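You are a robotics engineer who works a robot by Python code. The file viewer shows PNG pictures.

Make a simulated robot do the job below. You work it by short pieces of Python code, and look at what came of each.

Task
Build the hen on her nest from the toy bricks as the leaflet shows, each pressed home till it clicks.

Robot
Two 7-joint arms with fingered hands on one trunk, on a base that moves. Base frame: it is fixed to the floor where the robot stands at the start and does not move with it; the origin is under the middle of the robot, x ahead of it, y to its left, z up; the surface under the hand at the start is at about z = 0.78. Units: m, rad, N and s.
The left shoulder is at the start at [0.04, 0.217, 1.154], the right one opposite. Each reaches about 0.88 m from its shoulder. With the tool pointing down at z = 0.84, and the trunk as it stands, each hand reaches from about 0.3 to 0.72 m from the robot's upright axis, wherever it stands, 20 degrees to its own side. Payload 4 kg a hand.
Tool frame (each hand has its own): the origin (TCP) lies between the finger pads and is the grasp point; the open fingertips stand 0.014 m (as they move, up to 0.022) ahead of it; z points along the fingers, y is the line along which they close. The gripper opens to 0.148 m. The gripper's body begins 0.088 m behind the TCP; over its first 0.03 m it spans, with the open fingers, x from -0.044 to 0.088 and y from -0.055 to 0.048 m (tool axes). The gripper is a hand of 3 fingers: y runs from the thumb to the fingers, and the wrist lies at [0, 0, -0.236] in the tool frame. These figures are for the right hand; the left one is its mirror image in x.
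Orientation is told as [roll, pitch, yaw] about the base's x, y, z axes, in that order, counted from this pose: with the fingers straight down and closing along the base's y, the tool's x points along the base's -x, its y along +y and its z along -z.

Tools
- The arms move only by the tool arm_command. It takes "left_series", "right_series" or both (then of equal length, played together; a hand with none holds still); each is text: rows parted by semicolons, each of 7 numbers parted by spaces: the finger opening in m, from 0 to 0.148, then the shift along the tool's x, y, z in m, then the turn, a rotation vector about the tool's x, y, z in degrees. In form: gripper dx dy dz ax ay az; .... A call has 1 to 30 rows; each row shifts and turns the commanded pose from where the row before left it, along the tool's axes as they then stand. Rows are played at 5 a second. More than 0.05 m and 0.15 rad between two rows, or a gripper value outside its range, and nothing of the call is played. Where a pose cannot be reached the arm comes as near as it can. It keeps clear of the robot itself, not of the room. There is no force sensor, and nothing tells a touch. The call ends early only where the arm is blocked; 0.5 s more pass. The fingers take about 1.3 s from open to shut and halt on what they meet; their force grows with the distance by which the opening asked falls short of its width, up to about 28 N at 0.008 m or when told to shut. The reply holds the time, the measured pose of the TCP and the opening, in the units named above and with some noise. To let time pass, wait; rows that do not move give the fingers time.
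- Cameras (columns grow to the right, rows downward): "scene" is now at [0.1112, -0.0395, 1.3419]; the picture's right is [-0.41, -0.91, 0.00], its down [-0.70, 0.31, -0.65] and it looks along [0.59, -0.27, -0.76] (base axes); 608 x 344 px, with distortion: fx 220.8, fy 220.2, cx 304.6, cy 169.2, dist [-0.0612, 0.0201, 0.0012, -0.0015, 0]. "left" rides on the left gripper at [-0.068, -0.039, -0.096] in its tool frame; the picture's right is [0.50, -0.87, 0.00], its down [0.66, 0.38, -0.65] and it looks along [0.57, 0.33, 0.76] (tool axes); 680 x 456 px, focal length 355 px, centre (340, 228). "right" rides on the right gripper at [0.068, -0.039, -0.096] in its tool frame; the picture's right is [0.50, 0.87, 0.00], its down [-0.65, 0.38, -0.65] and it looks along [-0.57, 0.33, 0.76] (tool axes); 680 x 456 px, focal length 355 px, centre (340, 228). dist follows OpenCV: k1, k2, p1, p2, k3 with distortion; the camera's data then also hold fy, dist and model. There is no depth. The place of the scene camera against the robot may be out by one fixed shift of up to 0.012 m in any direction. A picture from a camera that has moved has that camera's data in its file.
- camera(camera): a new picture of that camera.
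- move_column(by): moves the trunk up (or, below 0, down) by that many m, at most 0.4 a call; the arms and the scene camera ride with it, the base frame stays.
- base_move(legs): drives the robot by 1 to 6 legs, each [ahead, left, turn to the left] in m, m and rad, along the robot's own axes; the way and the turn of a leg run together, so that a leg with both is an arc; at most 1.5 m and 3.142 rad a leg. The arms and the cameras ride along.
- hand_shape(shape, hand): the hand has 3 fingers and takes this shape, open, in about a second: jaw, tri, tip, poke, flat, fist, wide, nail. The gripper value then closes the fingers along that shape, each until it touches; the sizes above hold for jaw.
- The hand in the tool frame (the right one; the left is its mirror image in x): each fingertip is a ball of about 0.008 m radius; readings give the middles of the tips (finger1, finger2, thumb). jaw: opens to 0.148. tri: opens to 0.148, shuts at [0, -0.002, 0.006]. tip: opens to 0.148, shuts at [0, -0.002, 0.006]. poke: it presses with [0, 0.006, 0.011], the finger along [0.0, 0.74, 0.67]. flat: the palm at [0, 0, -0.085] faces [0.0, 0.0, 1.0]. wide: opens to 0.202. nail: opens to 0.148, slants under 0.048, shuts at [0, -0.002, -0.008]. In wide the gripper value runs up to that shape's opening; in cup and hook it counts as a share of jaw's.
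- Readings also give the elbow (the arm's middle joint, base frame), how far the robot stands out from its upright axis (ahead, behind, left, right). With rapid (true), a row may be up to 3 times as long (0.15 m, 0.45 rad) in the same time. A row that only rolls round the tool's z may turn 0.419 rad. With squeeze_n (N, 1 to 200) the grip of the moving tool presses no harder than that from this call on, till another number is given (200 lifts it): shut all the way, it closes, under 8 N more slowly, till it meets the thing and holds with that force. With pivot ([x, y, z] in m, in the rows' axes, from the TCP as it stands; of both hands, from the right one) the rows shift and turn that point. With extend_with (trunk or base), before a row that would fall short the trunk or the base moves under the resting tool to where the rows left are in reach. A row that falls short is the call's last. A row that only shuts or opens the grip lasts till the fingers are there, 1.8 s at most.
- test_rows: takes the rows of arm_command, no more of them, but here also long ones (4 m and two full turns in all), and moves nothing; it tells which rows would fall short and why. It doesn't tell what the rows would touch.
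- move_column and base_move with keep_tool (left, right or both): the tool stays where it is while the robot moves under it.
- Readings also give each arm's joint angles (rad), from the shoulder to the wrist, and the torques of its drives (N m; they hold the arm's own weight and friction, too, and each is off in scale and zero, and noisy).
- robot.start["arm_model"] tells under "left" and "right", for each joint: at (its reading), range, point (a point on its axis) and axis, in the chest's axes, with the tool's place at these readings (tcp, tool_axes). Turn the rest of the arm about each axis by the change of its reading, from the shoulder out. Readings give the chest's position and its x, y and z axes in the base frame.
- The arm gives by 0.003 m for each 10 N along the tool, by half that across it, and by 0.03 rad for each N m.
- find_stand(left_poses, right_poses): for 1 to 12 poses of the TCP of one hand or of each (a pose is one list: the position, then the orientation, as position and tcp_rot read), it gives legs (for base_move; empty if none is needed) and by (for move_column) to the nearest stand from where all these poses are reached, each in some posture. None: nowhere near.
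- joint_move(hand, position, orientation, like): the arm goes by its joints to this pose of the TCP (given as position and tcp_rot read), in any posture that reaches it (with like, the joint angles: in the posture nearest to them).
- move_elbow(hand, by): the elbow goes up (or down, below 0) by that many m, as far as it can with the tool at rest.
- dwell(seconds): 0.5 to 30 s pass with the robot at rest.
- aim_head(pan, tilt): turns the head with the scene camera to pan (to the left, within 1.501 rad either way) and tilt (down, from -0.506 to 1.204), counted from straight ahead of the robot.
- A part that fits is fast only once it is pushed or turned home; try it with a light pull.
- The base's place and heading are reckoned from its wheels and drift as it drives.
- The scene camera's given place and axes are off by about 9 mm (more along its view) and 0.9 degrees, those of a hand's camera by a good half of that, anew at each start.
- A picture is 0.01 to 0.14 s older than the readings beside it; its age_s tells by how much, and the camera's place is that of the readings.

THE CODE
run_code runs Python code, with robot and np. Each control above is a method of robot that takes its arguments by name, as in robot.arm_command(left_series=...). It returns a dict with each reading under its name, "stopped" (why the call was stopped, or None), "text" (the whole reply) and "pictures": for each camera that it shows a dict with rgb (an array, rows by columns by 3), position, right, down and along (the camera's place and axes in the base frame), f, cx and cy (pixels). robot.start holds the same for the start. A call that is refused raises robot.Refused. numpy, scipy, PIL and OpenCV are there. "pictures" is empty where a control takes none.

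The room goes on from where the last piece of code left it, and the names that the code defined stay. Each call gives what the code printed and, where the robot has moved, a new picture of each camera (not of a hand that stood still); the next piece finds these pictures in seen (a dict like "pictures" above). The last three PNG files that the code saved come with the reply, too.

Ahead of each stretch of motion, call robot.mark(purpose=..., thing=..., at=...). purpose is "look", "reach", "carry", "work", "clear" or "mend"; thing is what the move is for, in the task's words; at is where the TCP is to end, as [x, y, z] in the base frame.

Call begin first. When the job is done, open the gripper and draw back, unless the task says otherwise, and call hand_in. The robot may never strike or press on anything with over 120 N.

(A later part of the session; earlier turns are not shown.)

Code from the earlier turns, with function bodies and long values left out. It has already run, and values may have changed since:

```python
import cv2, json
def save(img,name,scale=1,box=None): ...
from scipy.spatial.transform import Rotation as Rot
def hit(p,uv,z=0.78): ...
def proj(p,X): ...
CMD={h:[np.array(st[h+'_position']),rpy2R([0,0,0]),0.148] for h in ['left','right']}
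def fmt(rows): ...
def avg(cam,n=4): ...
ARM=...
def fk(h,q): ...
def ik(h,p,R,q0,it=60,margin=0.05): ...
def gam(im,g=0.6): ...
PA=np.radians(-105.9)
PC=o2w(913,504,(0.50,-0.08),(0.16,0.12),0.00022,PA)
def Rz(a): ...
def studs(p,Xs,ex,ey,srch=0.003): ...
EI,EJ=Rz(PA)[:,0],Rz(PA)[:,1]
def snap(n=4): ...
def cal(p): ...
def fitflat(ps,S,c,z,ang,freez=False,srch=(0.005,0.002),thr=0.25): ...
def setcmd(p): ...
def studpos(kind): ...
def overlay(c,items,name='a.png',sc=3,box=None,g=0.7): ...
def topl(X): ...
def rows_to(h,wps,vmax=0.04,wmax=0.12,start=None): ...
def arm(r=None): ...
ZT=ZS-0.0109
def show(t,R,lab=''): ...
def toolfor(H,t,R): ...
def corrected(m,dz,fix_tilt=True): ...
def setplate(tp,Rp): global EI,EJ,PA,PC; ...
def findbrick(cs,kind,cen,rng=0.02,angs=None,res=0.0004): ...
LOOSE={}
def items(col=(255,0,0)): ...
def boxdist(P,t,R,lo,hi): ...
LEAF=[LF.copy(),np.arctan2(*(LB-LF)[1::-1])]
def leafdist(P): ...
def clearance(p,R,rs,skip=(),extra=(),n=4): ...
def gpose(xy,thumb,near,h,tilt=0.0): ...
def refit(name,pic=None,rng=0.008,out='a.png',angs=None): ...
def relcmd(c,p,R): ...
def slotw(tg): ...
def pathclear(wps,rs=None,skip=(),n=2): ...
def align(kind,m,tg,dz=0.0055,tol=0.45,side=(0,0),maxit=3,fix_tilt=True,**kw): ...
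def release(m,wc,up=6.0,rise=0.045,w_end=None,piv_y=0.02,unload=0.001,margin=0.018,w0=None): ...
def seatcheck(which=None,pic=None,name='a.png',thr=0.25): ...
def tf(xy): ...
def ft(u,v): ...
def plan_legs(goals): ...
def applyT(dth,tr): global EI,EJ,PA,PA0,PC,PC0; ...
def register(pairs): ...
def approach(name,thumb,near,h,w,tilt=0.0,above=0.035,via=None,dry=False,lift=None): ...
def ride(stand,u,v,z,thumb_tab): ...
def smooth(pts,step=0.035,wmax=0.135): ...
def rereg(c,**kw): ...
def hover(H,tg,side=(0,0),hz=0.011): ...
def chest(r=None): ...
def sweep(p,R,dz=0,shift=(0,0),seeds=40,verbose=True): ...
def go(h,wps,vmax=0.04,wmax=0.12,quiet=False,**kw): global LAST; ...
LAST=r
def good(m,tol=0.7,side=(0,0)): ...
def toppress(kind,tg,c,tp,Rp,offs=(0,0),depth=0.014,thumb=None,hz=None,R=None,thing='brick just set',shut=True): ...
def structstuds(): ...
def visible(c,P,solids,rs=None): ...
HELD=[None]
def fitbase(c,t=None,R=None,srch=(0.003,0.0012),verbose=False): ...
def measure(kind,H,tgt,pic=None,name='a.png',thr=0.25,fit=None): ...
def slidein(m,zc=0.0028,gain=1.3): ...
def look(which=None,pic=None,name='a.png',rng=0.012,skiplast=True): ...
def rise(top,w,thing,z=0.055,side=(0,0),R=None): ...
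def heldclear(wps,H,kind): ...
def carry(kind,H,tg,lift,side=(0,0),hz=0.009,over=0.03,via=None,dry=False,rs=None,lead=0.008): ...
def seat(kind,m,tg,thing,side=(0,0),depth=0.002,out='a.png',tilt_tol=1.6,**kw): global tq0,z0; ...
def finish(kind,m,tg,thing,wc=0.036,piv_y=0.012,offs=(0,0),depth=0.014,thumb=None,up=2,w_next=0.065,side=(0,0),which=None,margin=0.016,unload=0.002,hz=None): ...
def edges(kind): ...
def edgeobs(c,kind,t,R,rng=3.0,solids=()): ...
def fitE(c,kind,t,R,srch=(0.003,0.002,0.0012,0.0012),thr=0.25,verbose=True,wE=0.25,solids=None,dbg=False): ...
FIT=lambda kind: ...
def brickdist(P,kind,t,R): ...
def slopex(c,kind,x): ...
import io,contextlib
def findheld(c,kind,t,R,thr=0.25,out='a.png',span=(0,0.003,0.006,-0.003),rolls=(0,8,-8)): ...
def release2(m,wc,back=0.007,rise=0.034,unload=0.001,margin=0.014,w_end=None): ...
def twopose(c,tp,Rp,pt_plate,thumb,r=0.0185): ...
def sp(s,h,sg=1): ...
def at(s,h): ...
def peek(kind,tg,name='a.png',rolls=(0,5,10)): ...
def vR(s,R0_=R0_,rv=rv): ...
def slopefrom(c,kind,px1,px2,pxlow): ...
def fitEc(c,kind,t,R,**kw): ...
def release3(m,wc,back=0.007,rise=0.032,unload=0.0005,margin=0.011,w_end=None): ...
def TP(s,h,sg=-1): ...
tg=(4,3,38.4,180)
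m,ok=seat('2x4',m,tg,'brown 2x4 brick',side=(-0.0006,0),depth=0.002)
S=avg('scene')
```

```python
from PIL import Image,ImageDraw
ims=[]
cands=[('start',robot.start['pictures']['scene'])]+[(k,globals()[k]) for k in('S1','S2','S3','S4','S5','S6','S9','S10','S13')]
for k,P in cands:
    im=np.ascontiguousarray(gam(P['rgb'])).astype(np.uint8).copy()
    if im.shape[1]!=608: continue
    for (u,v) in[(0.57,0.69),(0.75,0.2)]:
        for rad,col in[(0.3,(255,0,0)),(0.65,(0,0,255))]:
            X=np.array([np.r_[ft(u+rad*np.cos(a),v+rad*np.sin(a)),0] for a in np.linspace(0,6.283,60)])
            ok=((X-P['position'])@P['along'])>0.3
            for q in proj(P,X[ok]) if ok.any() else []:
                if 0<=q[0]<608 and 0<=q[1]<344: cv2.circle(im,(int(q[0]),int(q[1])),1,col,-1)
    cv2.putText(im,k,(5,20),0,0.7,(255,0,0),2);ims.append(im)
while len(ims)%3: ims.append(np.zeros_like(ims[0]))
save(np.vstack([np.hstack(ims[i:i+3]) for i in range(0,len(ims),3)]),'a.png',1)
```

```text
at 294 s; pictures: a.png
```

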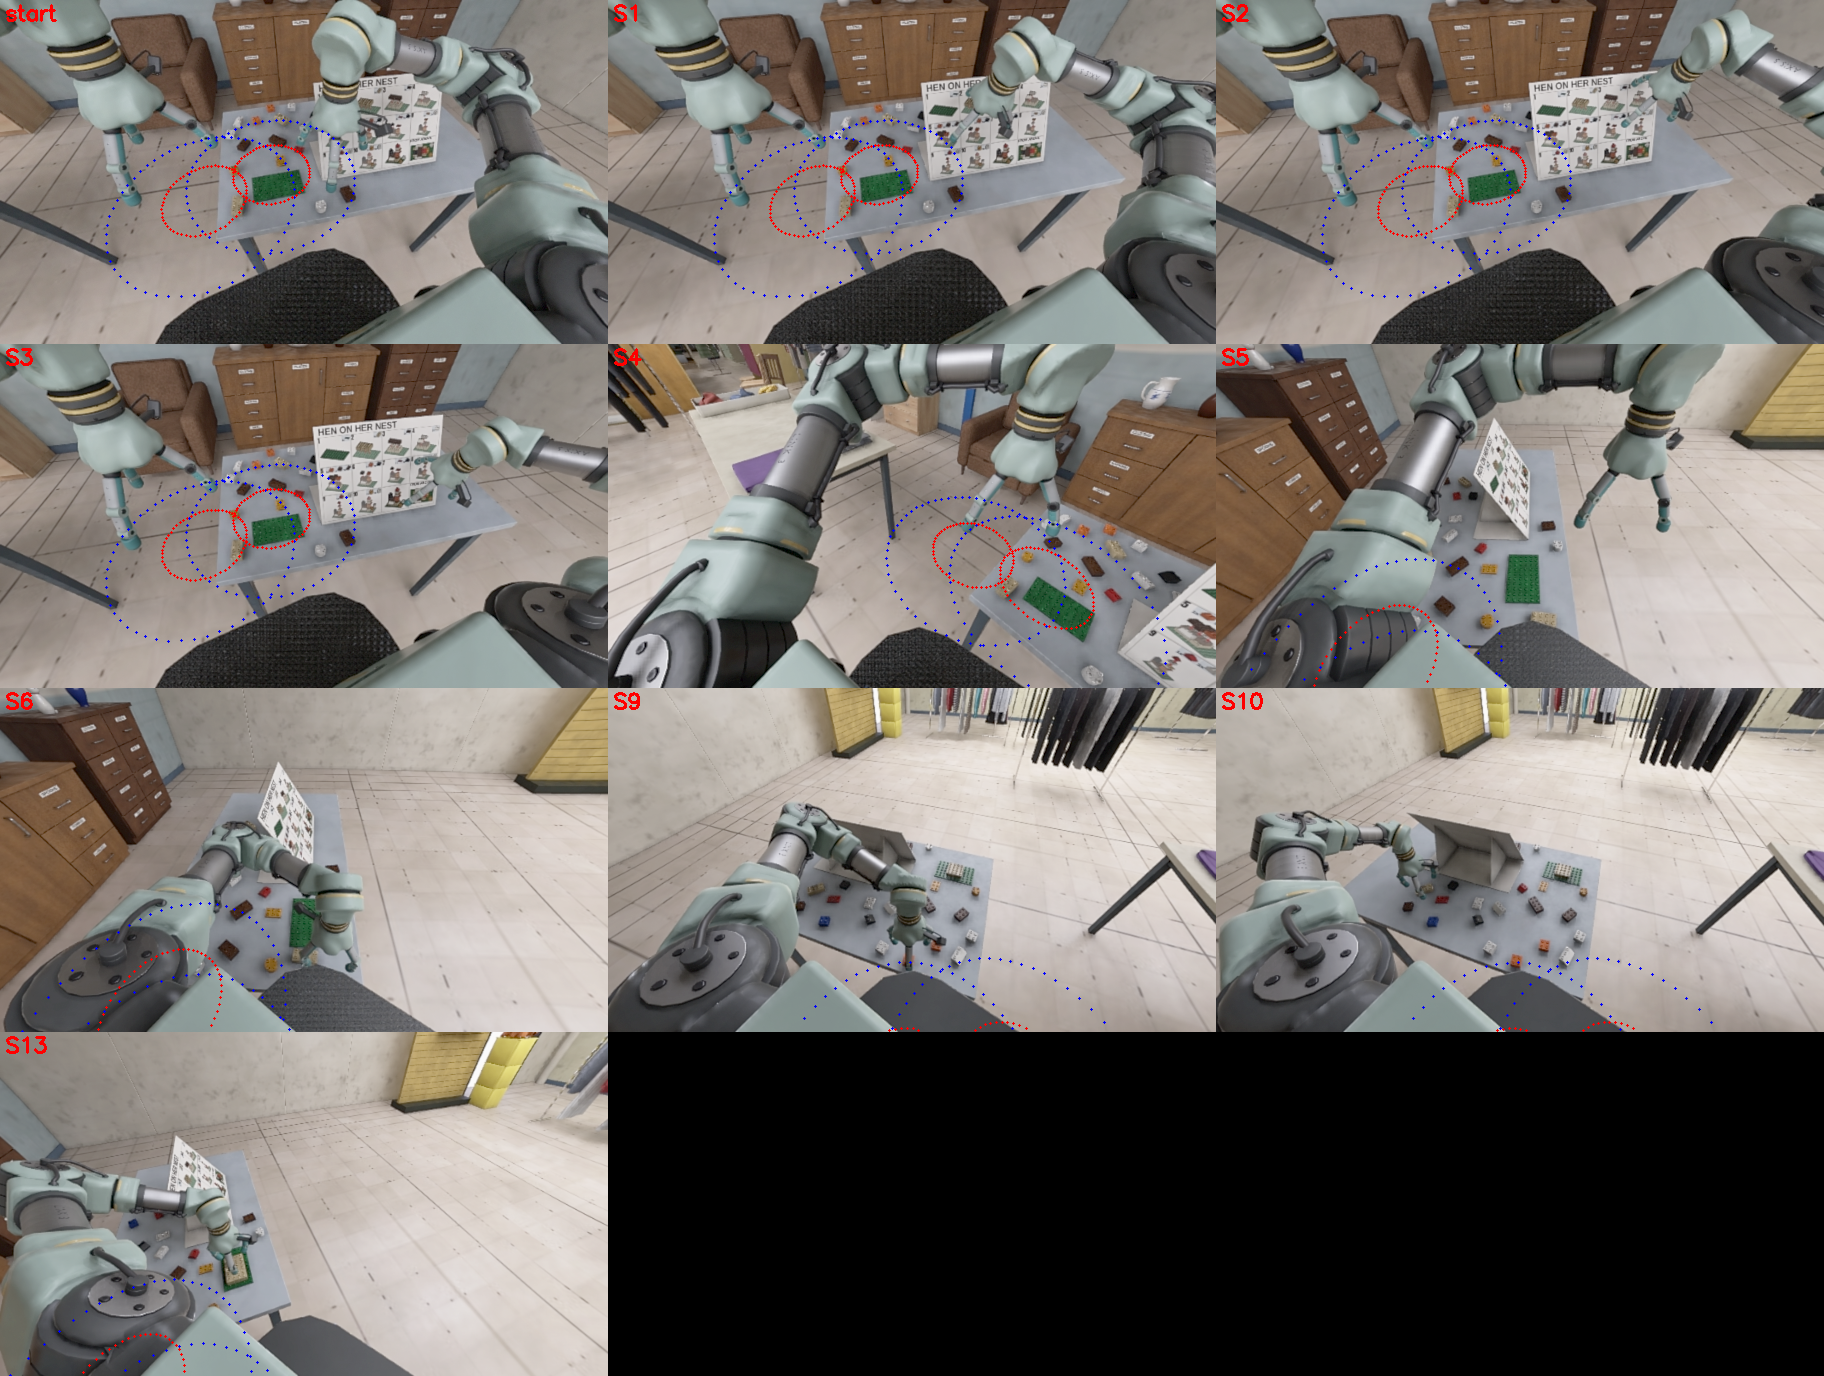

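```python
for k,v in LOOSE.items(): print(k,v[0],tf(v[1]).round(3),round(np.degrees(v[2]-LEAF[1])%360))
print('plate',tf(PC),np.degrees(PA-LEAF[1]))
print(ARM['left']['rng'].round(2).tolist())
def chestat(stand,dz=0):
    return np.r_[ft(stand[0],stand[1]),LAST['chest position'][2]+dz],Rz(np.radians(stand[2])+LEAF[1])
def feas(stand,p,R,dz=0,n=14):
    cp_,cR=chestat(stand,dz);pc=cR.T@(p-cp_);Rc=cR.T@R;rng=np.random.default_rng(1);best=None;rg=ARM['left']['rng']
    for k in range(n):
        q0=np.array([1.2,1.65,-1.9,1.6,-1.8,1.1,0.])+rng.normal(0,0.35,7)*(k>0);q0[6]=rng.uniform(-2.5,2.5)
        q,ok=ik('left',pc,Rc,np.clip(q0,rg[:,0]+.1,rg[:,1]-.1),margin=0.0)
        if ok and q[5]>0.3:
            e=cR@fk('left',q)[2][3]+cp_
            sc=abs(e[2]-(cp_[2]-0.02))
            if best is None or sc<best[0]:best=(sc,q,e)
    return best
def tp_(name,thumb_tab,near=0.012,h=0.014): return gpose(LOOSE[name][1],np.radians(thumb_tab)+LEAF[1],near,h)
def pp_(tg,thumb_rel=180,near=0.012,h=0.014):
    t,R=slotw(tg);return gpose(t[:2],PA+np.radians(thumb_rel),near,h+t[2]-ZT,-5)
POS={'brown22':tp_('brown22',116),'black':tp_('black',100),'redp':tp_('redp',114),'bslope':tp_('bslope',315),'or1':tp_('or1',95),'tail':pp_((2,3,38.4,0)),'neck':pp_((6,3,57.6,0)),'white1':tp_('white1',76),'white3':tp_('white3',79),'yel':tp_('yel',90),'red':tp_('red',150),'top':pp_((6,3,128,0))}
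for stand in[(0.76,0.2,140),(0.78,0.2,150),(0.77,0.25,135)]:
    print(stand,'shoulder',(np.array(stand[:2])+Rz(np.radians(stand[2]))[:2,:2]@[0.04,0.217]).round(3))
    for k,(p,R) in POS.items():
        b=feas(stand,p,R);print('  ',k,None if b is None else (b[1].round(2).tolist(),tf(b[2][:2]).round(2).tolist(),round(b[2][2],2)))
```

```text
or1 2x2 [0.355 0.185] 95
white1 2x2 [0.291 0.288] 76
white3 2x2 [0.419 0.024] 79
red s2x2 [0.155 0.044] 331
yel p2x3 [0.115 0.12 ] 89
yelr round [0.098 0.279] 101
egg round [-0.098  0.031] 93
whitep p2x3 [ 0.272 -0.094] 98
bslope s2x2 [ 0.34  -0.062] 135
blue 2x2 [ 0.398 -0.209] 18
brown22 2x2 [ 0.377 -0.331] 26
redp p2x3 [ 0.306 -0.225] 24
black 2x2 [ 0.232 -0.224] 18
plate [0.0165 0.145 ] -87.28210298290693
[[-1.15, 2.97], [-0.4, 2.57], [-2.57, 2.57], [0.03, 2.51], [-2.86, 2.86], [-2.86, 2.86], [-3.0, 3.0]]
(0.76, 0.2, 140) shoulder [0.59  0.059]
   brown22 ([1.51, 2.18, -2.43, 1.61, -1.76, 0.77, -1.22], [0.54, -0.31], np.float64(1.25))
   black ([1.52, 1.79, -2.4, 1.54, -1.73, 0.82, -1.18], [0.41, -0.26], np.float64(1.25))
   redp ([1.48, 1.95, -2.39, 1.77, -1.97, 0.79, -0.76], [0.46, -0.28], np.float64(1.25))
   bslope ([1.02, 1.67, -2.11, 2.18, -2.57, 0.83, -2.59], [0.37, -0.24], np.float64(1.26))
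   or1 ([1.5, 0.81, -2.45, 2.17, -2.53, 1.04, 0.58], [0.23, 0.03], np.float64(1.23))
   tail ([1.39, 0.61, -2.15, 0.58, -1.51, 1.35, -1.29], [0.24, 0.11], np.float64(1.19))
   neck ([1.48, 0.81, -2.19, 0.85, -1.57, 1.29, -1.21], [0.23, 0.04], np.float64(1.23))
   white1 ([1.43, 0.67, -2.18, 1.81, -2.19, 1.1, -0.13], [0.23, 0.09], np.float64(1.21))
   white3 None
   yel ([1.49, 0.98, -2.3, 1.38, -1.68, 0.91, -0.75], [0.24, -0.03], np.float64(1.23))
   red ([1.5, 1.21, -2.31, 1.55, -1.82, 0.9, 0.3], [0.26, -0.1], np.float64(1.24))
   top ([1.51, 0.92, -1.86, 0.99, -1.95, 1.6, -1.23], [0.23, 0.0], np.float64(1.24))
(0.78, 0.2, 150) shoulder [0.637 0.032]
   brown22 ([1.52, 1.9, -2.4, 1.59, -1.78, 0.81, -1.13], [0.55, -0.33], np.float64(1.25))
   black ([1.48, 1.48, -2.35, 1.42, -1.63, 0.84, -1.22], [0.41, -0.26], np.float64(1.24))
   redp ([1.47, 1.65, -2.33, 1.69, -1.91, 0.84, -0.76], [0.47, -0.29], np.float64(1.25))
   bslope ([1.03, 1.48, -1.91, 2.07, -2.41, 1.01, -2.86], [0.42, -0.26], np.float64(1.23))
   or1 ([1.62, 0.52, -2.57, 2.0, -2.27, 0.81, 0.52], [0.28, 0.05], np.float64(1.26))
   tail None
   neck None
   white1 ([1.44, 0.45, -2.18, 1.59, -2.01, 1.07, -0.35], [0.28, 0.08], np.float64(1.21))
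   white3 ([1.43, 1.09, -2.5, 2.33, -2.79, 1.11, 0.05], [0.33, -0.16], np.float64(1.22))
   yel ([1.39, 0.72, -2.12, 1.08, -1.65, 1.08, -1.0], [0.28, -0.02], np.float64(1.2))
   red ([1.45, 0.92, -2.23, 1.31, -1.68, 0.96, 0.11], [0.3, -0.09], np.float64(1.22))
   top None
(0.77, 0.25, 135) shoulder [0.588 0.125]
   brown22 ([1.55, 2.26, -2.49, 1.34, -1.46, 0.79, -1.61], [0.54, -0.24], np.float64(1.25))
   black ([1.51, 1.89, -2.46, 1.35, -1.45, 0.77, -1.52], [0.41, -0.2], np.float64(1.25))
   redp ([1.56, 2.12, -2.42, 1.58, -1.79, 0.83, -1.12], [0.49, -0.23], np.float64(1.24))
   bslope ([1.72, 2.15, -2.52, 2.07, -2.42, 1.09, 3.0], [0.49, -0.23], np.float64(1.21))
   or1 ([1.45, 1.1, -2.46, 2.25, -2.65, 1.06, 0.48], [0.24, 0.02], np.float64(1.22))
   tail ([1.43, 0.87, -2.18, 0.79, -1.51, 1.25, -1.24], [0.23, 0.11], np.float64(1.21))
   neck ([1.51, 1.03, -2.22, 0.94, -1.56, 1.24, -1.25], [0.23, 0.05], np.float64(1.24))
   white1 ([1.43, 0.91, -2.22, 1.95, -2.29, 1.07, -0.1], [0.23, 0.09], np.float64(1.21))
   white3 None
   yel ([1.5, 1.2, -2.33, 1.42, -1.68, 0.88, -0.84], [0.25, -0.01], np.float64(1.24))
   red ([1.52, 1.41, -2.36, 1.53, -1.77, 0.86, 0.15], [0.28, -0.08], np.float64(1.24))
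   top ([1.5, 1.15, -1.84, 1.07, -1.97, 1.58, -1.29], [0.24, 0.02], np.float64(1.25))
at 294 s; pictures: none, as the robot has not moved
```

```python
F2=(0.76,0.24,136)
legs,cur=plan_legs([(0.56,0.69,-182),F2]);print(legs,cur)
pr,Rr_=ride(F2,0.375,-0.315,0.885,116)
print(tf(pr[:2]),np.degrees(Rot.from_matrix(CMD['left'][1].T@Rr_).as_rotvec()))
p0=CMD['left'][0]
mid=np.r_[ft(0.22,0.14),0.905]
rv=Rot.from_matrix(CMD['left'][1].T@Rr_).as_rotvec()
wps=smooth([(mid,CMD['left'][1]@Rot.from_rotvec(rv*0.5).as_matrix(),0.056),(pr,Rr_,0.056)],step=0.04);print(len(wps),pathclear(wps))
print(robot.test_rows(left_series=fmt(rows_to('left',wps)[0]))['text'].split('\n')[0])
# hand path in table frame during the drive
cur=np.array(LAST['robot x, y, heading']);loc=Rz(cur[2])[:2,:2].T@(pr[:2]-cur[:2]);locR=Rz(cur[2])[:2,:2].T@(np.array(LAST['right_position'][:2])-cur[:2])
for w in legs:
    for s in np.linspace(0.2,1,5):
        t=w[2]*s;V=np.array([[np.sin(t),-(1-np.cos(t))],[1-np.cos(t),np.sin(t)]])/w[2]
        q=cur[:2]+Rz(cur[2])[:2,:2]@V@np.array(w[:2]);print('L',tf(q+Rz(cur[2]+t)[:2,:2]@loc).round(2),'R',tf(q+Rz(cur[2]+t)[:2,:2]@locR).round(2),end='; ')
    cur=np.r_[q,cur[2]+w[2]];print()
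```

```text
[0.02 0.73] 0.405; [0.08 0.74] 0.416; [0.14 0.75] 0.424; [0.2  0.75] 0.427; [0.26 0.75] 0.427; [0.32 0.75] 0.423; [0.38 0.74] 0.415; [0.44 0.73] 0.403; [0.5  0.71] 0.389; [0.56 0.69] 0.381; 
[0.59 0.65] 0.357; [0.63 0.61] 0.336; [0.65 0.57] 0.317; [0.68 0.53] 0.302; [0.7  0.48] 0.292; [0.72 0.44] 0.286; [0.74 0.39] 0.285; [0.75 0.34] 0.29; [0.76 0.29] 0.298; [0.76 0.24] 0.302; 
[[-0.57578242314478, 0.19513894670639742, -0.6488759737515544], [-0.36811670073145636, 0.34372522700250074, -0.733038285837619]] [ 1.2523 -0.2289 -4.2039]
[0.4359 0.2299] [   0.       -0.     -102.9618]
14 [(40.7, "('2x2', (6, 3, 38.4, 0))", 'f1', 0), (41.8, "('2x4', (4, 3, 38.4, 180))", 'th', 0)]
every row is in reach
L [0.49 0.2 ] R [-0.34  0.99]; L [0.54 0.16] R [-0.19  1.05]; L [0.58 0.12] R [-0.03  1.09]; L [0.62 0.07] R [0.14 1.12]; L [0.65 0.02] R [0.31 1.12]; 
L [ 0.61 -0.06] R [0.44 1.07]; L [ 0.57 -0.14] R [0.56 1.01]; L [ 0.51 -0.21] R [0.68 0.93]; L [ 0.45 -0.27] R [0.78 0.83]; L [ 0.37 -0.32] R [0.86 0.72];
at 294 s; pictures: scene
```

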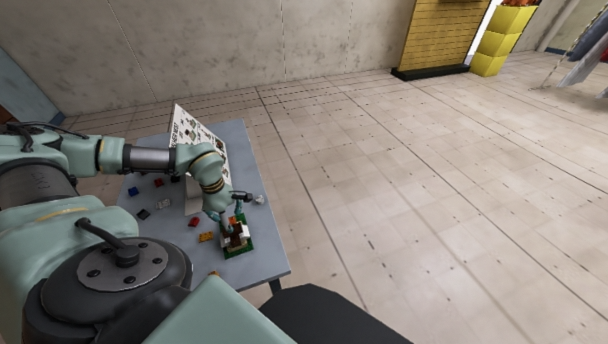

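```python
legs,cur=plan_legs([(0.63,0.68,-184),F2])
robot.mark(purpose='reach',thing='brown 2x2 brick',at=np.r_[LOOSE['brown22'][1],0.80].tolist())
go('left',wps);arm()
r=robot.base_move(legs=legs);LAST=r;print(r['stopped'],r['text'].split('\n')[0],r['robot x, y, heading'])
V=snap();setcmd(V);c=cal(V);arm()
overlay(c,items(),'a.png',sc=2)
```

```text
[0.03 0.73] 0.407; [0.1  0.74] 0.42; [0.16 0.75] 0.428; [0.23 0.75] 0.432; [0.3  0.75] 0.431; [0.37 0.75] 0.425; [0.43 0.74] 0.415; [0.5  0.72] 0.402; [0.57 0.7 ] 0.396; [0.63 0.68] 0.396; 
[0.66 0.64] 0.375; [0.68 0.6 ] 0.356; [0.7  0.56] 0.339; [0.72 0.52] 0.325; [0.73 0.47] 0.313; [0.75 0.43] 0.305; [0.75 0.38] 0.301; [0.76 0.33] 0.301; [0.76 0.29] 0.303; [0.76 0.24] 0.302; 
t 298.1 stop None pos [ 0.9402 -0.145   0.886 ] err mm [ 1.  -0.4  1. ] rot err deg [ 0.28 -0.07  0.19] w 0.0552
  q [1.283, 2.365, -2.189, 1.602, -1.538, 0.89, -1.531] elbow [0.9723, 0.0517, 1.3179] tips [[-0.0307, 0.018, 0.0064], [0.0315, 0.0181, 0.0061], [0.0001, -0.0356, 0.0064]]
None time: 304.9 [1.2565, -0.2165, 2.061]
  q [1.283, 2.365, -2.189, 1.602, -1.538, 0.89, -1.531] elbow [0.9197, -0.6286, 1.316] tips [[-0.0307, 0.018, 0.0064], [0.0315, 0.0181, 0.0061], [0.0001, -0.0356, 0.0064]]
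at 305 s; pictures: scene, right, left, a.png
```

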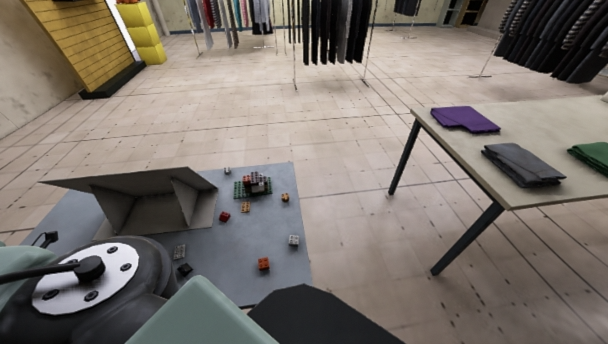

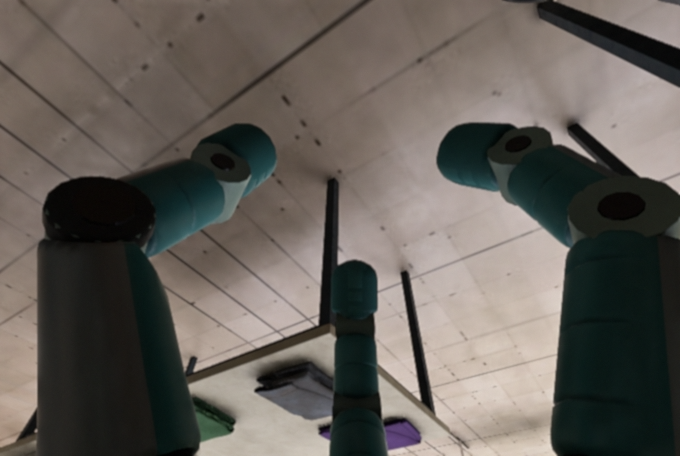

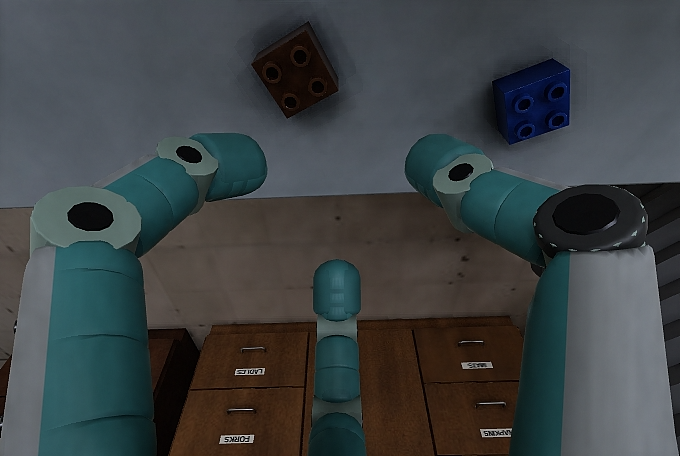

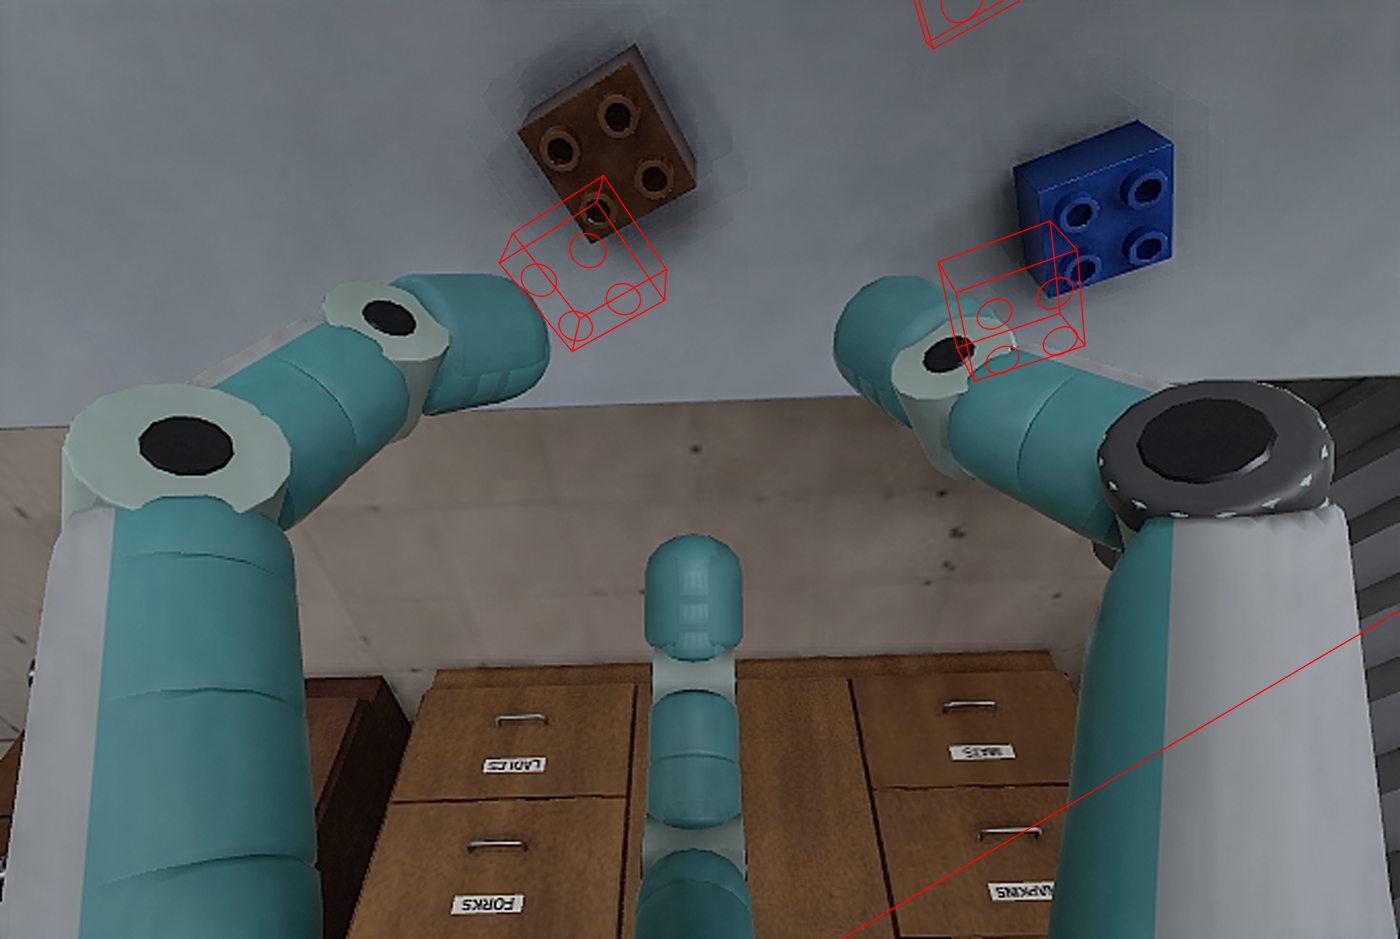

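```python
S=avg('scene')
pairs=[]
for n,px in[('brown22',(295,79)),('blue',(540,113))]:
    X=hit(c,px,ZT+0.0237)[0];xy,a,s_=findbrick([c],'2x2',X[:2],0.008,np.arange(0,90,1.))
    y=fitflat([c],studpos('2x2')*[1,1,0],xy,ZT+0.0237,a,freez=False,srch=(0.002,0.0012),thr=0.2)
    print(n,s_,np.degrees(y[3]),np.degrees(LOOSE[n][2]));pairs.append((LOOSE[n][1].copy(),y[:2].copy(),y[3]))
e=hit(c,[(0,208),(640,184)],ZT);print('edge dir',np.degrees(np.arctan2(*(e[1]-e[0])[[1,0]]))-90,np.degrees(LEAF[1]),tf(e[0][:2]),tf(e[1][:2]))
save(gam(S['rgb']),'b.png',6,box=(150,150,330,310))
```

```text
fit [ 0.6935 -0.6436  0.8033] 6.93 n [4] rms px 0.1
brown22 0.50024426 6.92536311692962 9.375002438648437
fit [ 0.7554 -0.5309  0.8033] 0.91 n [4] rms px 0.06
blue 0.51518136 0.9111189672535328 1.3750024386484367
edge dir -19.039347482017746 -16.866544509323955 [ 0.4242 -0.5456] [ 0.4412 -0.0962]
at 305 s; pictures: b.png
```

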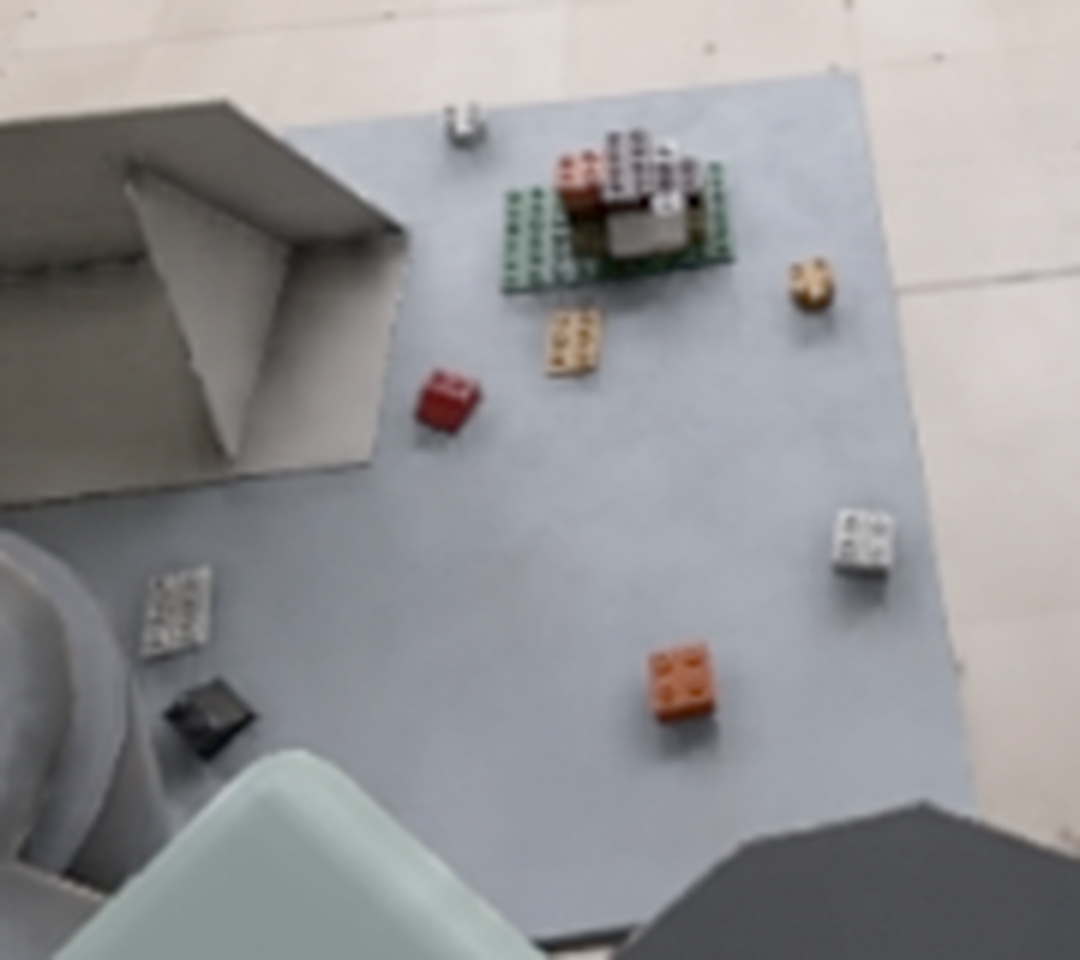

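```python
A=np.array([p[0] for p in pairs]);B=np.array([p[1] for p in pairs])
a_=A[1]-A[0];b_=B[1]-B[0];print('pair turn',np.degrees(np.arctan2(b_[1],b_[0])-np.arctan2(a_[1],a_[0])))
dth=np.radians(-2.0);applyT(dth,B.mean(0)-Rz(dth)[:2,:2]@A.mean(0))
for n,p_ in zip(('brown22','blue'),pairs): print(n,((p_[1]-LOOSE[n][1])*1000).round(1));LOOSE[n][1]=p_[1].copy();LOOSE[n][2]=p_[2]
print('robot',tf(LAST['robot x, y, heading']),np.degrees(LAST['robot x, y, heading'][2]-LEAF[1]))
for n,px,z in[('or1',(682,675),0.02),('white1',(865,533),0.02),('yel',(574,340),0.008),('egg',(463,120),0.02),('yelr',(811,275),0.02),('whitep',(179,610),0.008),('red',(448,400),0.012),('bslope',(211,712),0.012)]:
    X=hit(S,(150+px[0]/6-0.4,150+px[1]/6-0.4),ZT+z)[0];print(n,((tf(X[:2])-tf(LOOSE[n][1]))*1000).round(0))
for px,z in[((503,293),0.003),((733,262),0.003),((370,463),0.002),((408,235),0.002),((226,101),0.25)]:
    print(tf(hit(S,(150+px[0]/6-0.4,150+px[1]/6-0.4),ZT+z)[0][:2]).round(3))
print(tf(PC+EI[:2]*0.08+EJ[:2]*0.048),tf(PC-EI[:2]*0.08+EJ[:2]*0.048))
```

```text
pair turn -1.8906574006388244
brown22 [-1.1 -2.2]
blue [1.1 2.2]
robot [0.7712 0.2527] 136.9531460857866
or1 [-7.  8.]
white1 [-10.   6.]
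yel [-1.  5.]
egg [5. 5.]
yelr [-7.  0.]
whitep [-2. 14.]
red [-2.  8.]
bslope [-7. 15.]
[0.064 0.075]
[0.058 0.228]
[0.185 0.007]
[0.001 0.005]
[ 0.135 -0.   ]
[0.0683 0.0674] [0.0607 0.2272]
at 305 s; pictures: none, as the robot has not moved
```

```python
def grasp2(name,x,c,thumb,near,h,w=None,tilt=0.0,close=0.014,pre=0.026,zb=None,**kw):
    kind=LOOSE[name][0];zb=x[2]-studpos(kind)[0,2] if zb is None else zb
    p,R=gpose(x[:2],thumb,near,h,tilt);p[2]+=zb-ZT
    p,R=relcmd(c,p,R);w=CMD['left'][2] if w is None else w
    wps=smooth([(p+[0,0,pre],R,w)],step=0.03) if CMD['left'][0][2]>p[2]+pre+0.004 else [(p+[0,0,0.02],R,w,1)]
    r=go('left',wps+[(p+[0,0,0.008],R,w,1),(p,R,w,1),(p,R,w,1),(p,R,close,1)],**kw);arm()
    pic=snap();c=cal(pic);return pic,c,np.r_[x[:2],zb],Rz(thumb)
x,c,scv=refit('brown22',V,0.004,out=None)
th=x[3]+np.pi/2
print(clearance(*gpose(x[:2],th,0.013,0.0135),[0.036]*3))
robot.mark(purpose='reach',thing='brown 2x2 brick',at=gpose(x[:2],th,0.013,0.0135)[0].tolist())
pic,c,t,R=grasp2('brown22',x,c,th,0.013,0.0135,close=0.014,squeeze_n=12)
H=findheld(c,'2x2',t,R,span=(0,0.003,-0.003,0.006,-0.006))
```

```text
fit [ 0.6933 -0.6434  0.8039] 6.94 n [4] rms px 0.08
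brown22 score 0.5 moved mm [-0.2  0.1] deg 0.0 dz 0.6
[(6.2, 'brown22', 'f2'), (38.1, 'redp', 'th'), (53.9, 'blue', 'th'), (74.9, 'leaflet', 'cam')]
t 307.9 stop None pos [ 0.6926 -0.629   0.8001] err mm [0.8 1.5 0.4] rot err deg [-0.11  0.39  0.03] w 0.027
  q [1.562, 2.229, -2.461, 1.358, -1.515, 0.808, -1.583] elbow [0.8818, -0.6158, 1.2451] tips [[-0.0214, 0.0073, 0.0051], [0.0211, 0.009, 0.0057], [-0.0001, -0.0128, 0.0033]]
held: n 4 max px 0.07 edges (0, 1) in hand [ 1.   8.  19.8] tilt [-0.4  4.4]
at 308 s; pictures: scene, left, a.png
```

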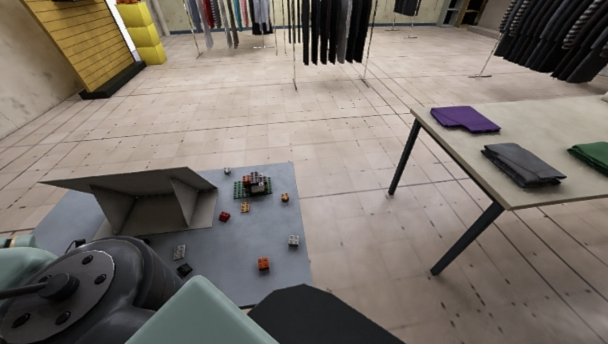

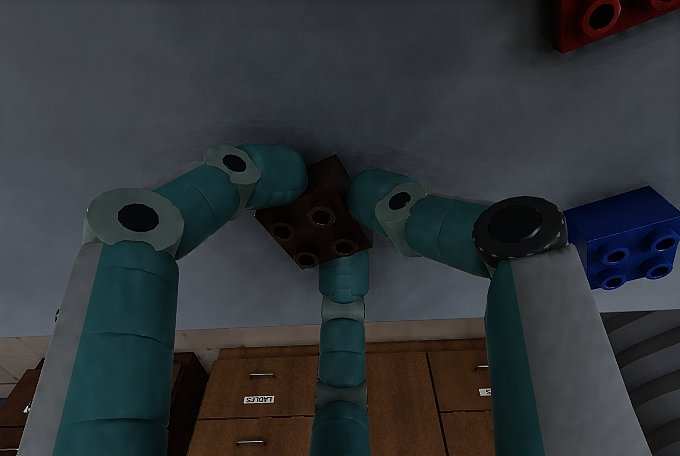

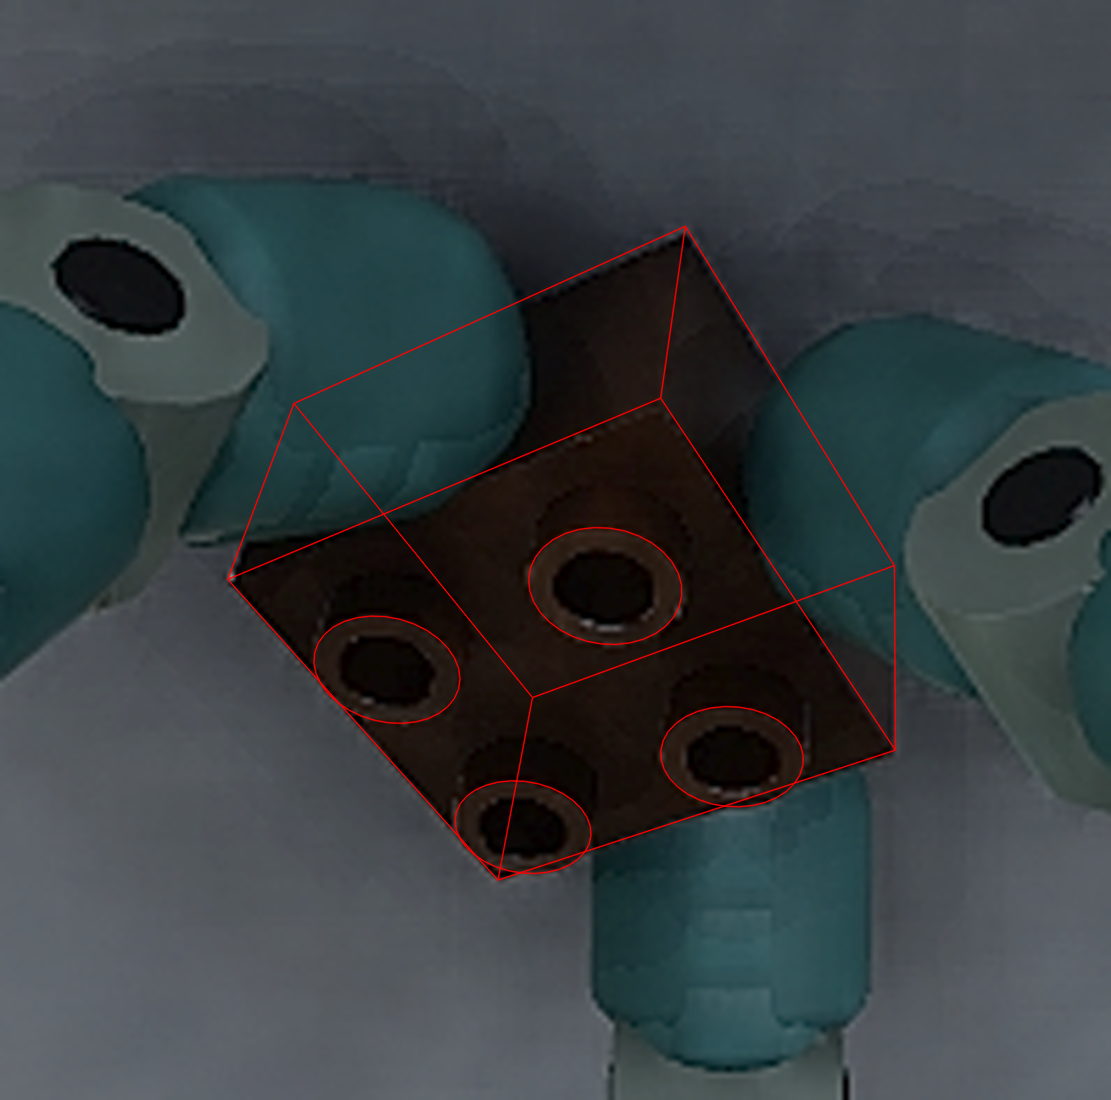

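```python
LOOSE.pop('brown22');tg=(2,3,38.4,180)
def around(R0_,R1,g,pts):
    rv=Rot.from_matrix(R0_.T@R1).as_rotvec()
    return [(np.r_[ft(u,v),z],R0_@Rot.from_rotvec(s*rv).as_matrix(),g) for u,v,z,s in pts]
pS,RS=toolfor(H,*slotw(tg))
via=around(CMD['left'][1],RS,CMD['left'][2],[(0.335,-0.08,0.865,0.35),(0.23,0.14,0.885,0.7)])
carry('2x2',H,tg,0.04,side=(-0.012,0),hz=0.022,over=0.013,via=via,rs=[0.023,0.023,0.013],lead=0.02,dry=True)
```

```text
24 rows [(17.7, "('2x4', (4, 3, 38.4, 180))", 'f1', 19), (19.7, "('2x4', (4, 3, 38.4, 180))", 'f1', 20)] held (np.float64(11.2), '(4, 3, 38.4, 180)', 20) end [(1.0, "('s2x3', (3.5, 1, 19.2, -90))", 'f1'), (1.1, "('s2x3', (3.5, 5, 19.2, 90))", 'f2'), (1.2, "('2x4', (4, 3, 38.4, 180))", 'f1')]
every row is in reach
at 308 s; pictures: scene
```

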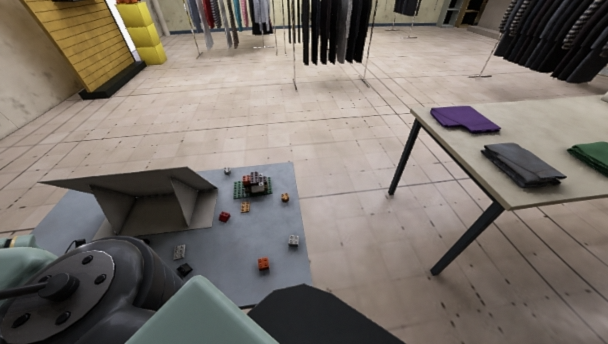

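```python
robot.mark(purpose='carry',thing='brown 2x2 brick',at=pS.tolist())
r=carry('2x2',H,tg,0.04,side=(-0.008,0),hz=0.03,over=0.0125,via=via,rs=[0.023,0.023,0.013],lead=0.025)
V=snap();c=cal(V)
HELD[0]=('2x2',c['pt']+c['Rt']@H[0],c['Rt']@H[1])
overlay(c,[('base',np.r_[PC,ZT],Rz(PA),(255,255,0))]+[(*HELD[0],(255,0,0))],'a.png',sc=2,box=(0,0,680,456));HELD[0]=None
```

```text
24 rows [(23.3, "('2x4', (4, 3, 38.4, 180))", 'f1', 22), (24.2, "('2x4', (4, 3, 38.4, 180))", 'f1', 19)] held (np.float64(18.6), '(4, 3, 38.4, 180)', 21) end [(1.0, "('s2x3', (3.5, 1, 19.2, -90))", 'f1'), (1.1, "('s2x3', (3.5, 5, 19.2, 90))", 'f2'), (1.2, "('2x4', (4, 3, 38.4, 180))", 'f1')]
every row is in reach
t 314.0 stop None pos [ 0.5241 -0.0096  0.8728] err mm [-0.6  1.6 -0.7] rot err deg [-0.05  0.42 -0.09] w 0.0261
  q [1.356, 0.897, -1.777, 0.855, -1.918, 1.477, -1.22] elbow [0.6934, -0.2031, 1.2041] tips [[-0.0204, 0.0087, 0.0051], [0.0212, 0.0096, 0.0053], [0.0007, -0.0119, 0.0019]]
at 314 s; pictures: scene, left, a.png
```

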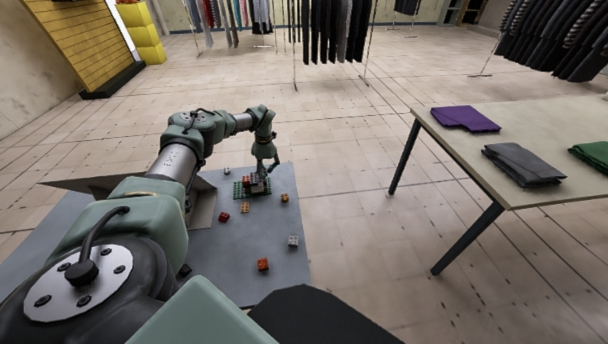

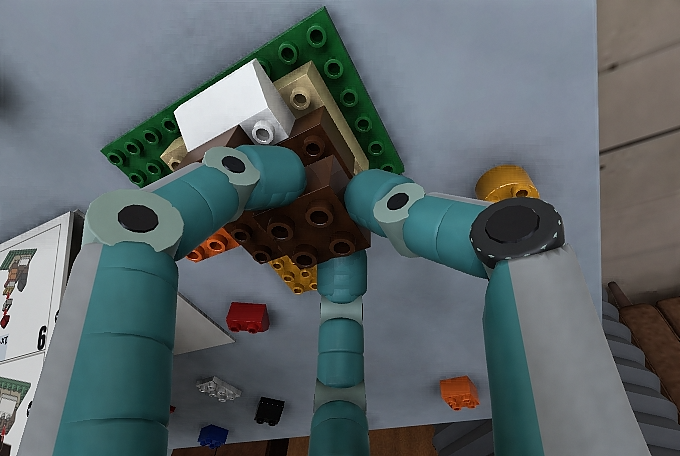

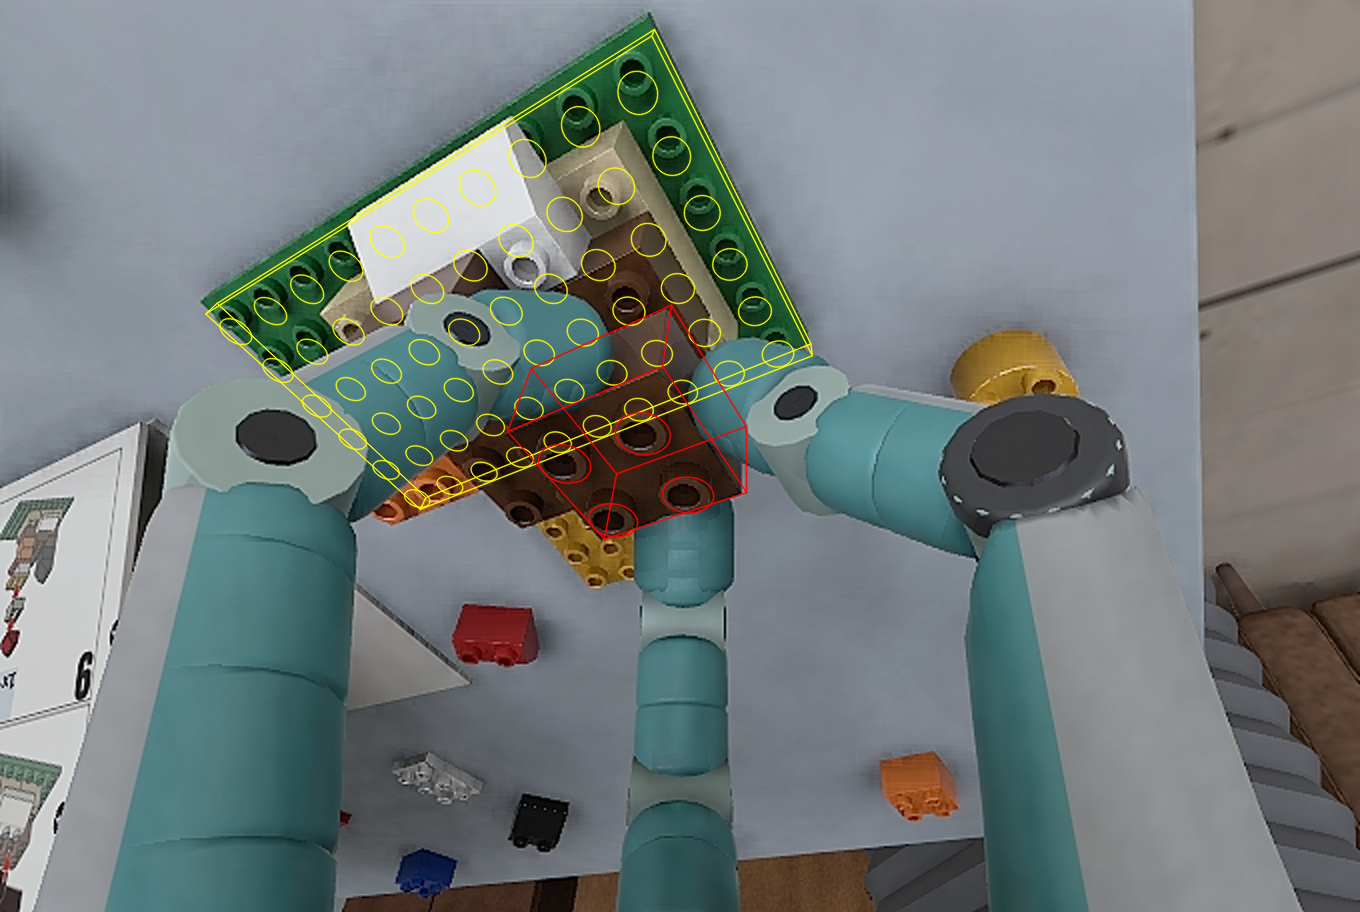

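```python
def findplate(c,held=None,rng=8):
    S_,parts=structstuds();best=None;HELD[0]=held
    try:
        for dx in np.arange(-rng,rng+1,4):
            for dy in np.arange(-rng,rng+1,4):
                with contextlib.redirect_stdout(io.StringIO()): t,R=fitbase(c,np.r_[PC,ZT]+Rz(PA)@[dx/1000,dy/1000,0])
                o=studs(c,S_@R.T+t,R[:,0],R[:,1],0.0008);n=(o[:,2]>0.3).sum()
                if best is None or n>best[0]:best=(n,t,R)
    finally: HELD[0]=None
    show(best[1],best[2],'n %d'%best[0]);return best[1],best[2]
tp,Rp=findplate(c,('2x2',c['pt']+c['Rt']@H[0],c['Rt']@H[1]))
register([(PC.copy(),tp[:2]),(LOOSE['blue'][1].copy(),LOOSE['blue'][1].copy())]);setplate(tp,Rp)
m=measure('2x2',H,tg,pic=V)
```

```text
n 21 plate frame mm [-0.96 -3.94 -1.14] rpy [0.08 0.08 0.01]
turn 0.23 shift [-1.8  1. ] res [[0.8, -1.5], [-0.8, 1.5]]
OFF mm [-8.87  1.12 30.33] deg [-0.74  0.01 -0.43] | n (4, 0.02) in hand [ 0.4  8.6 19.8] | base [0. 0.] -1.1 [ 0.06 -0.1   0.  ]
at 314 s; pictures: a.png
```

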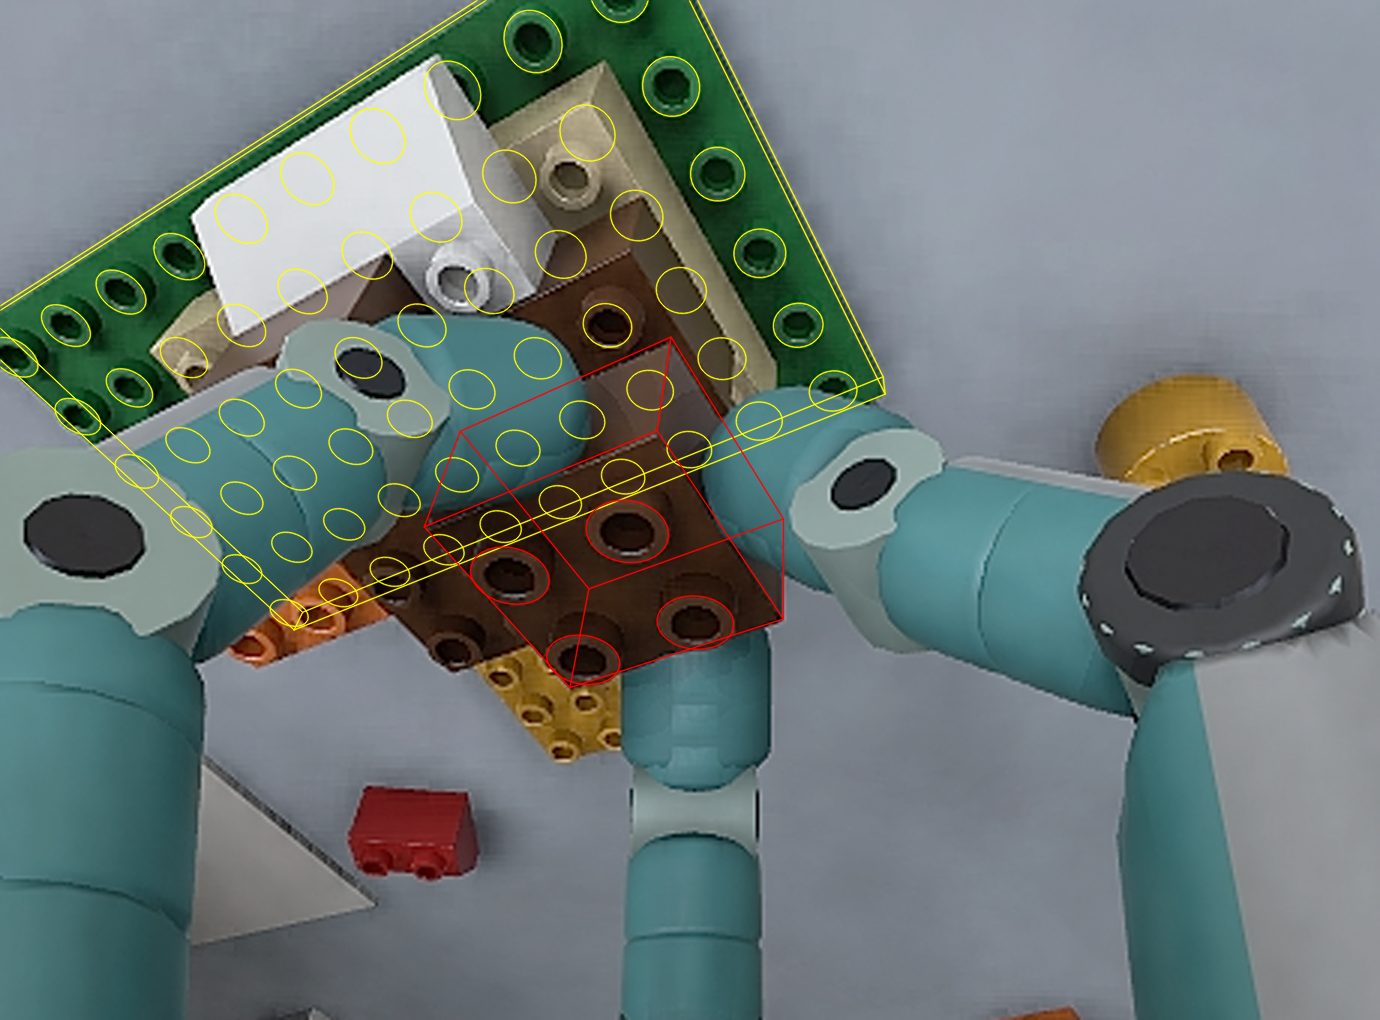

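```python
p,R=corrected(m,0.0065);p=p+Rz(PA)@[-0.002,0,0]
go('left',[(p+Rz(PA)@[-0.002,0,0.012],R,None,1),(p+Rz(PA)@[-0.0007,0,0.004],R,None,1),(p,R,None,1)],quiet=True)
m=measure('2x2',m['H'],tg,name=None)
m,ok=seat('2x2',m,tg,'brown 2x2 brick',side=(-0.0006,0),depth=0.001,skip=True);print(ok);arm()
```

```text
OFF mm [-0.97 -0.03  7.56] deg [-0.18 -1.39  0.02] | n (4, 0.03) in hand [ 0.1  8.6 19.4] | base [-0.4  0.6] 1.1 [ 0.04 -0.08  0.07]
OFF mm [0.06 0.71 5.54] deg [0.43 0.03 0.16] | n (4, 0.05) in hand [ 0.2  8.6 19.5] | base [-0.9 -1.7] 0.5 [ 0.13 -0.02 -0.03]
  F [ 7.7 -5.3  6.4]
OFF mm [ 0.12 -0.05  3.37] deg [ 0.23 -0.67  0.06] | n (4, 0.03) in hand [ 0.4  9.  19.6] | base [-0.8  1.6] -1.0 [ 0.03 -0.01  0.05]
t 317.4 stop None pos [ 0.5205 -0.016   0.8458] err mm [0.1 1.9 4.4] rot err deg [-0.14  0.3   0.08] w 0.0256
  F [-1.2  1.2 -6.2] [12.37  2.59  2.99 -1.34 -0.18 -0.4  -0.12] [[-0.0203, 0.0095, 0.0049], [0.0212, 0.0096, 0.0053], [0.0007, -0.0119, 0.0019]]
OFF mm [ 0.07 -0.08  2.99] deg [ 0.25 -1.28 -0.  ] | n (4, 0.09) in hand [ 0.6  9.2 18.9] | base [-0.3 -1. ] -0.8 [0.03 0.04 0.03]
True
  q [1.278, 0.86, -1.738, 0.728, -1.854, 1.428, -1.295] elbow [0.7025, -0.192, 1.1859] tips [[-0.0203, 0.0095, 0.0049], [0.0212, 0.0096, 0.0053], [0.0007, -0.0119, 0.0019]]
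at 317 s; pictures: scene, left, a.png
```

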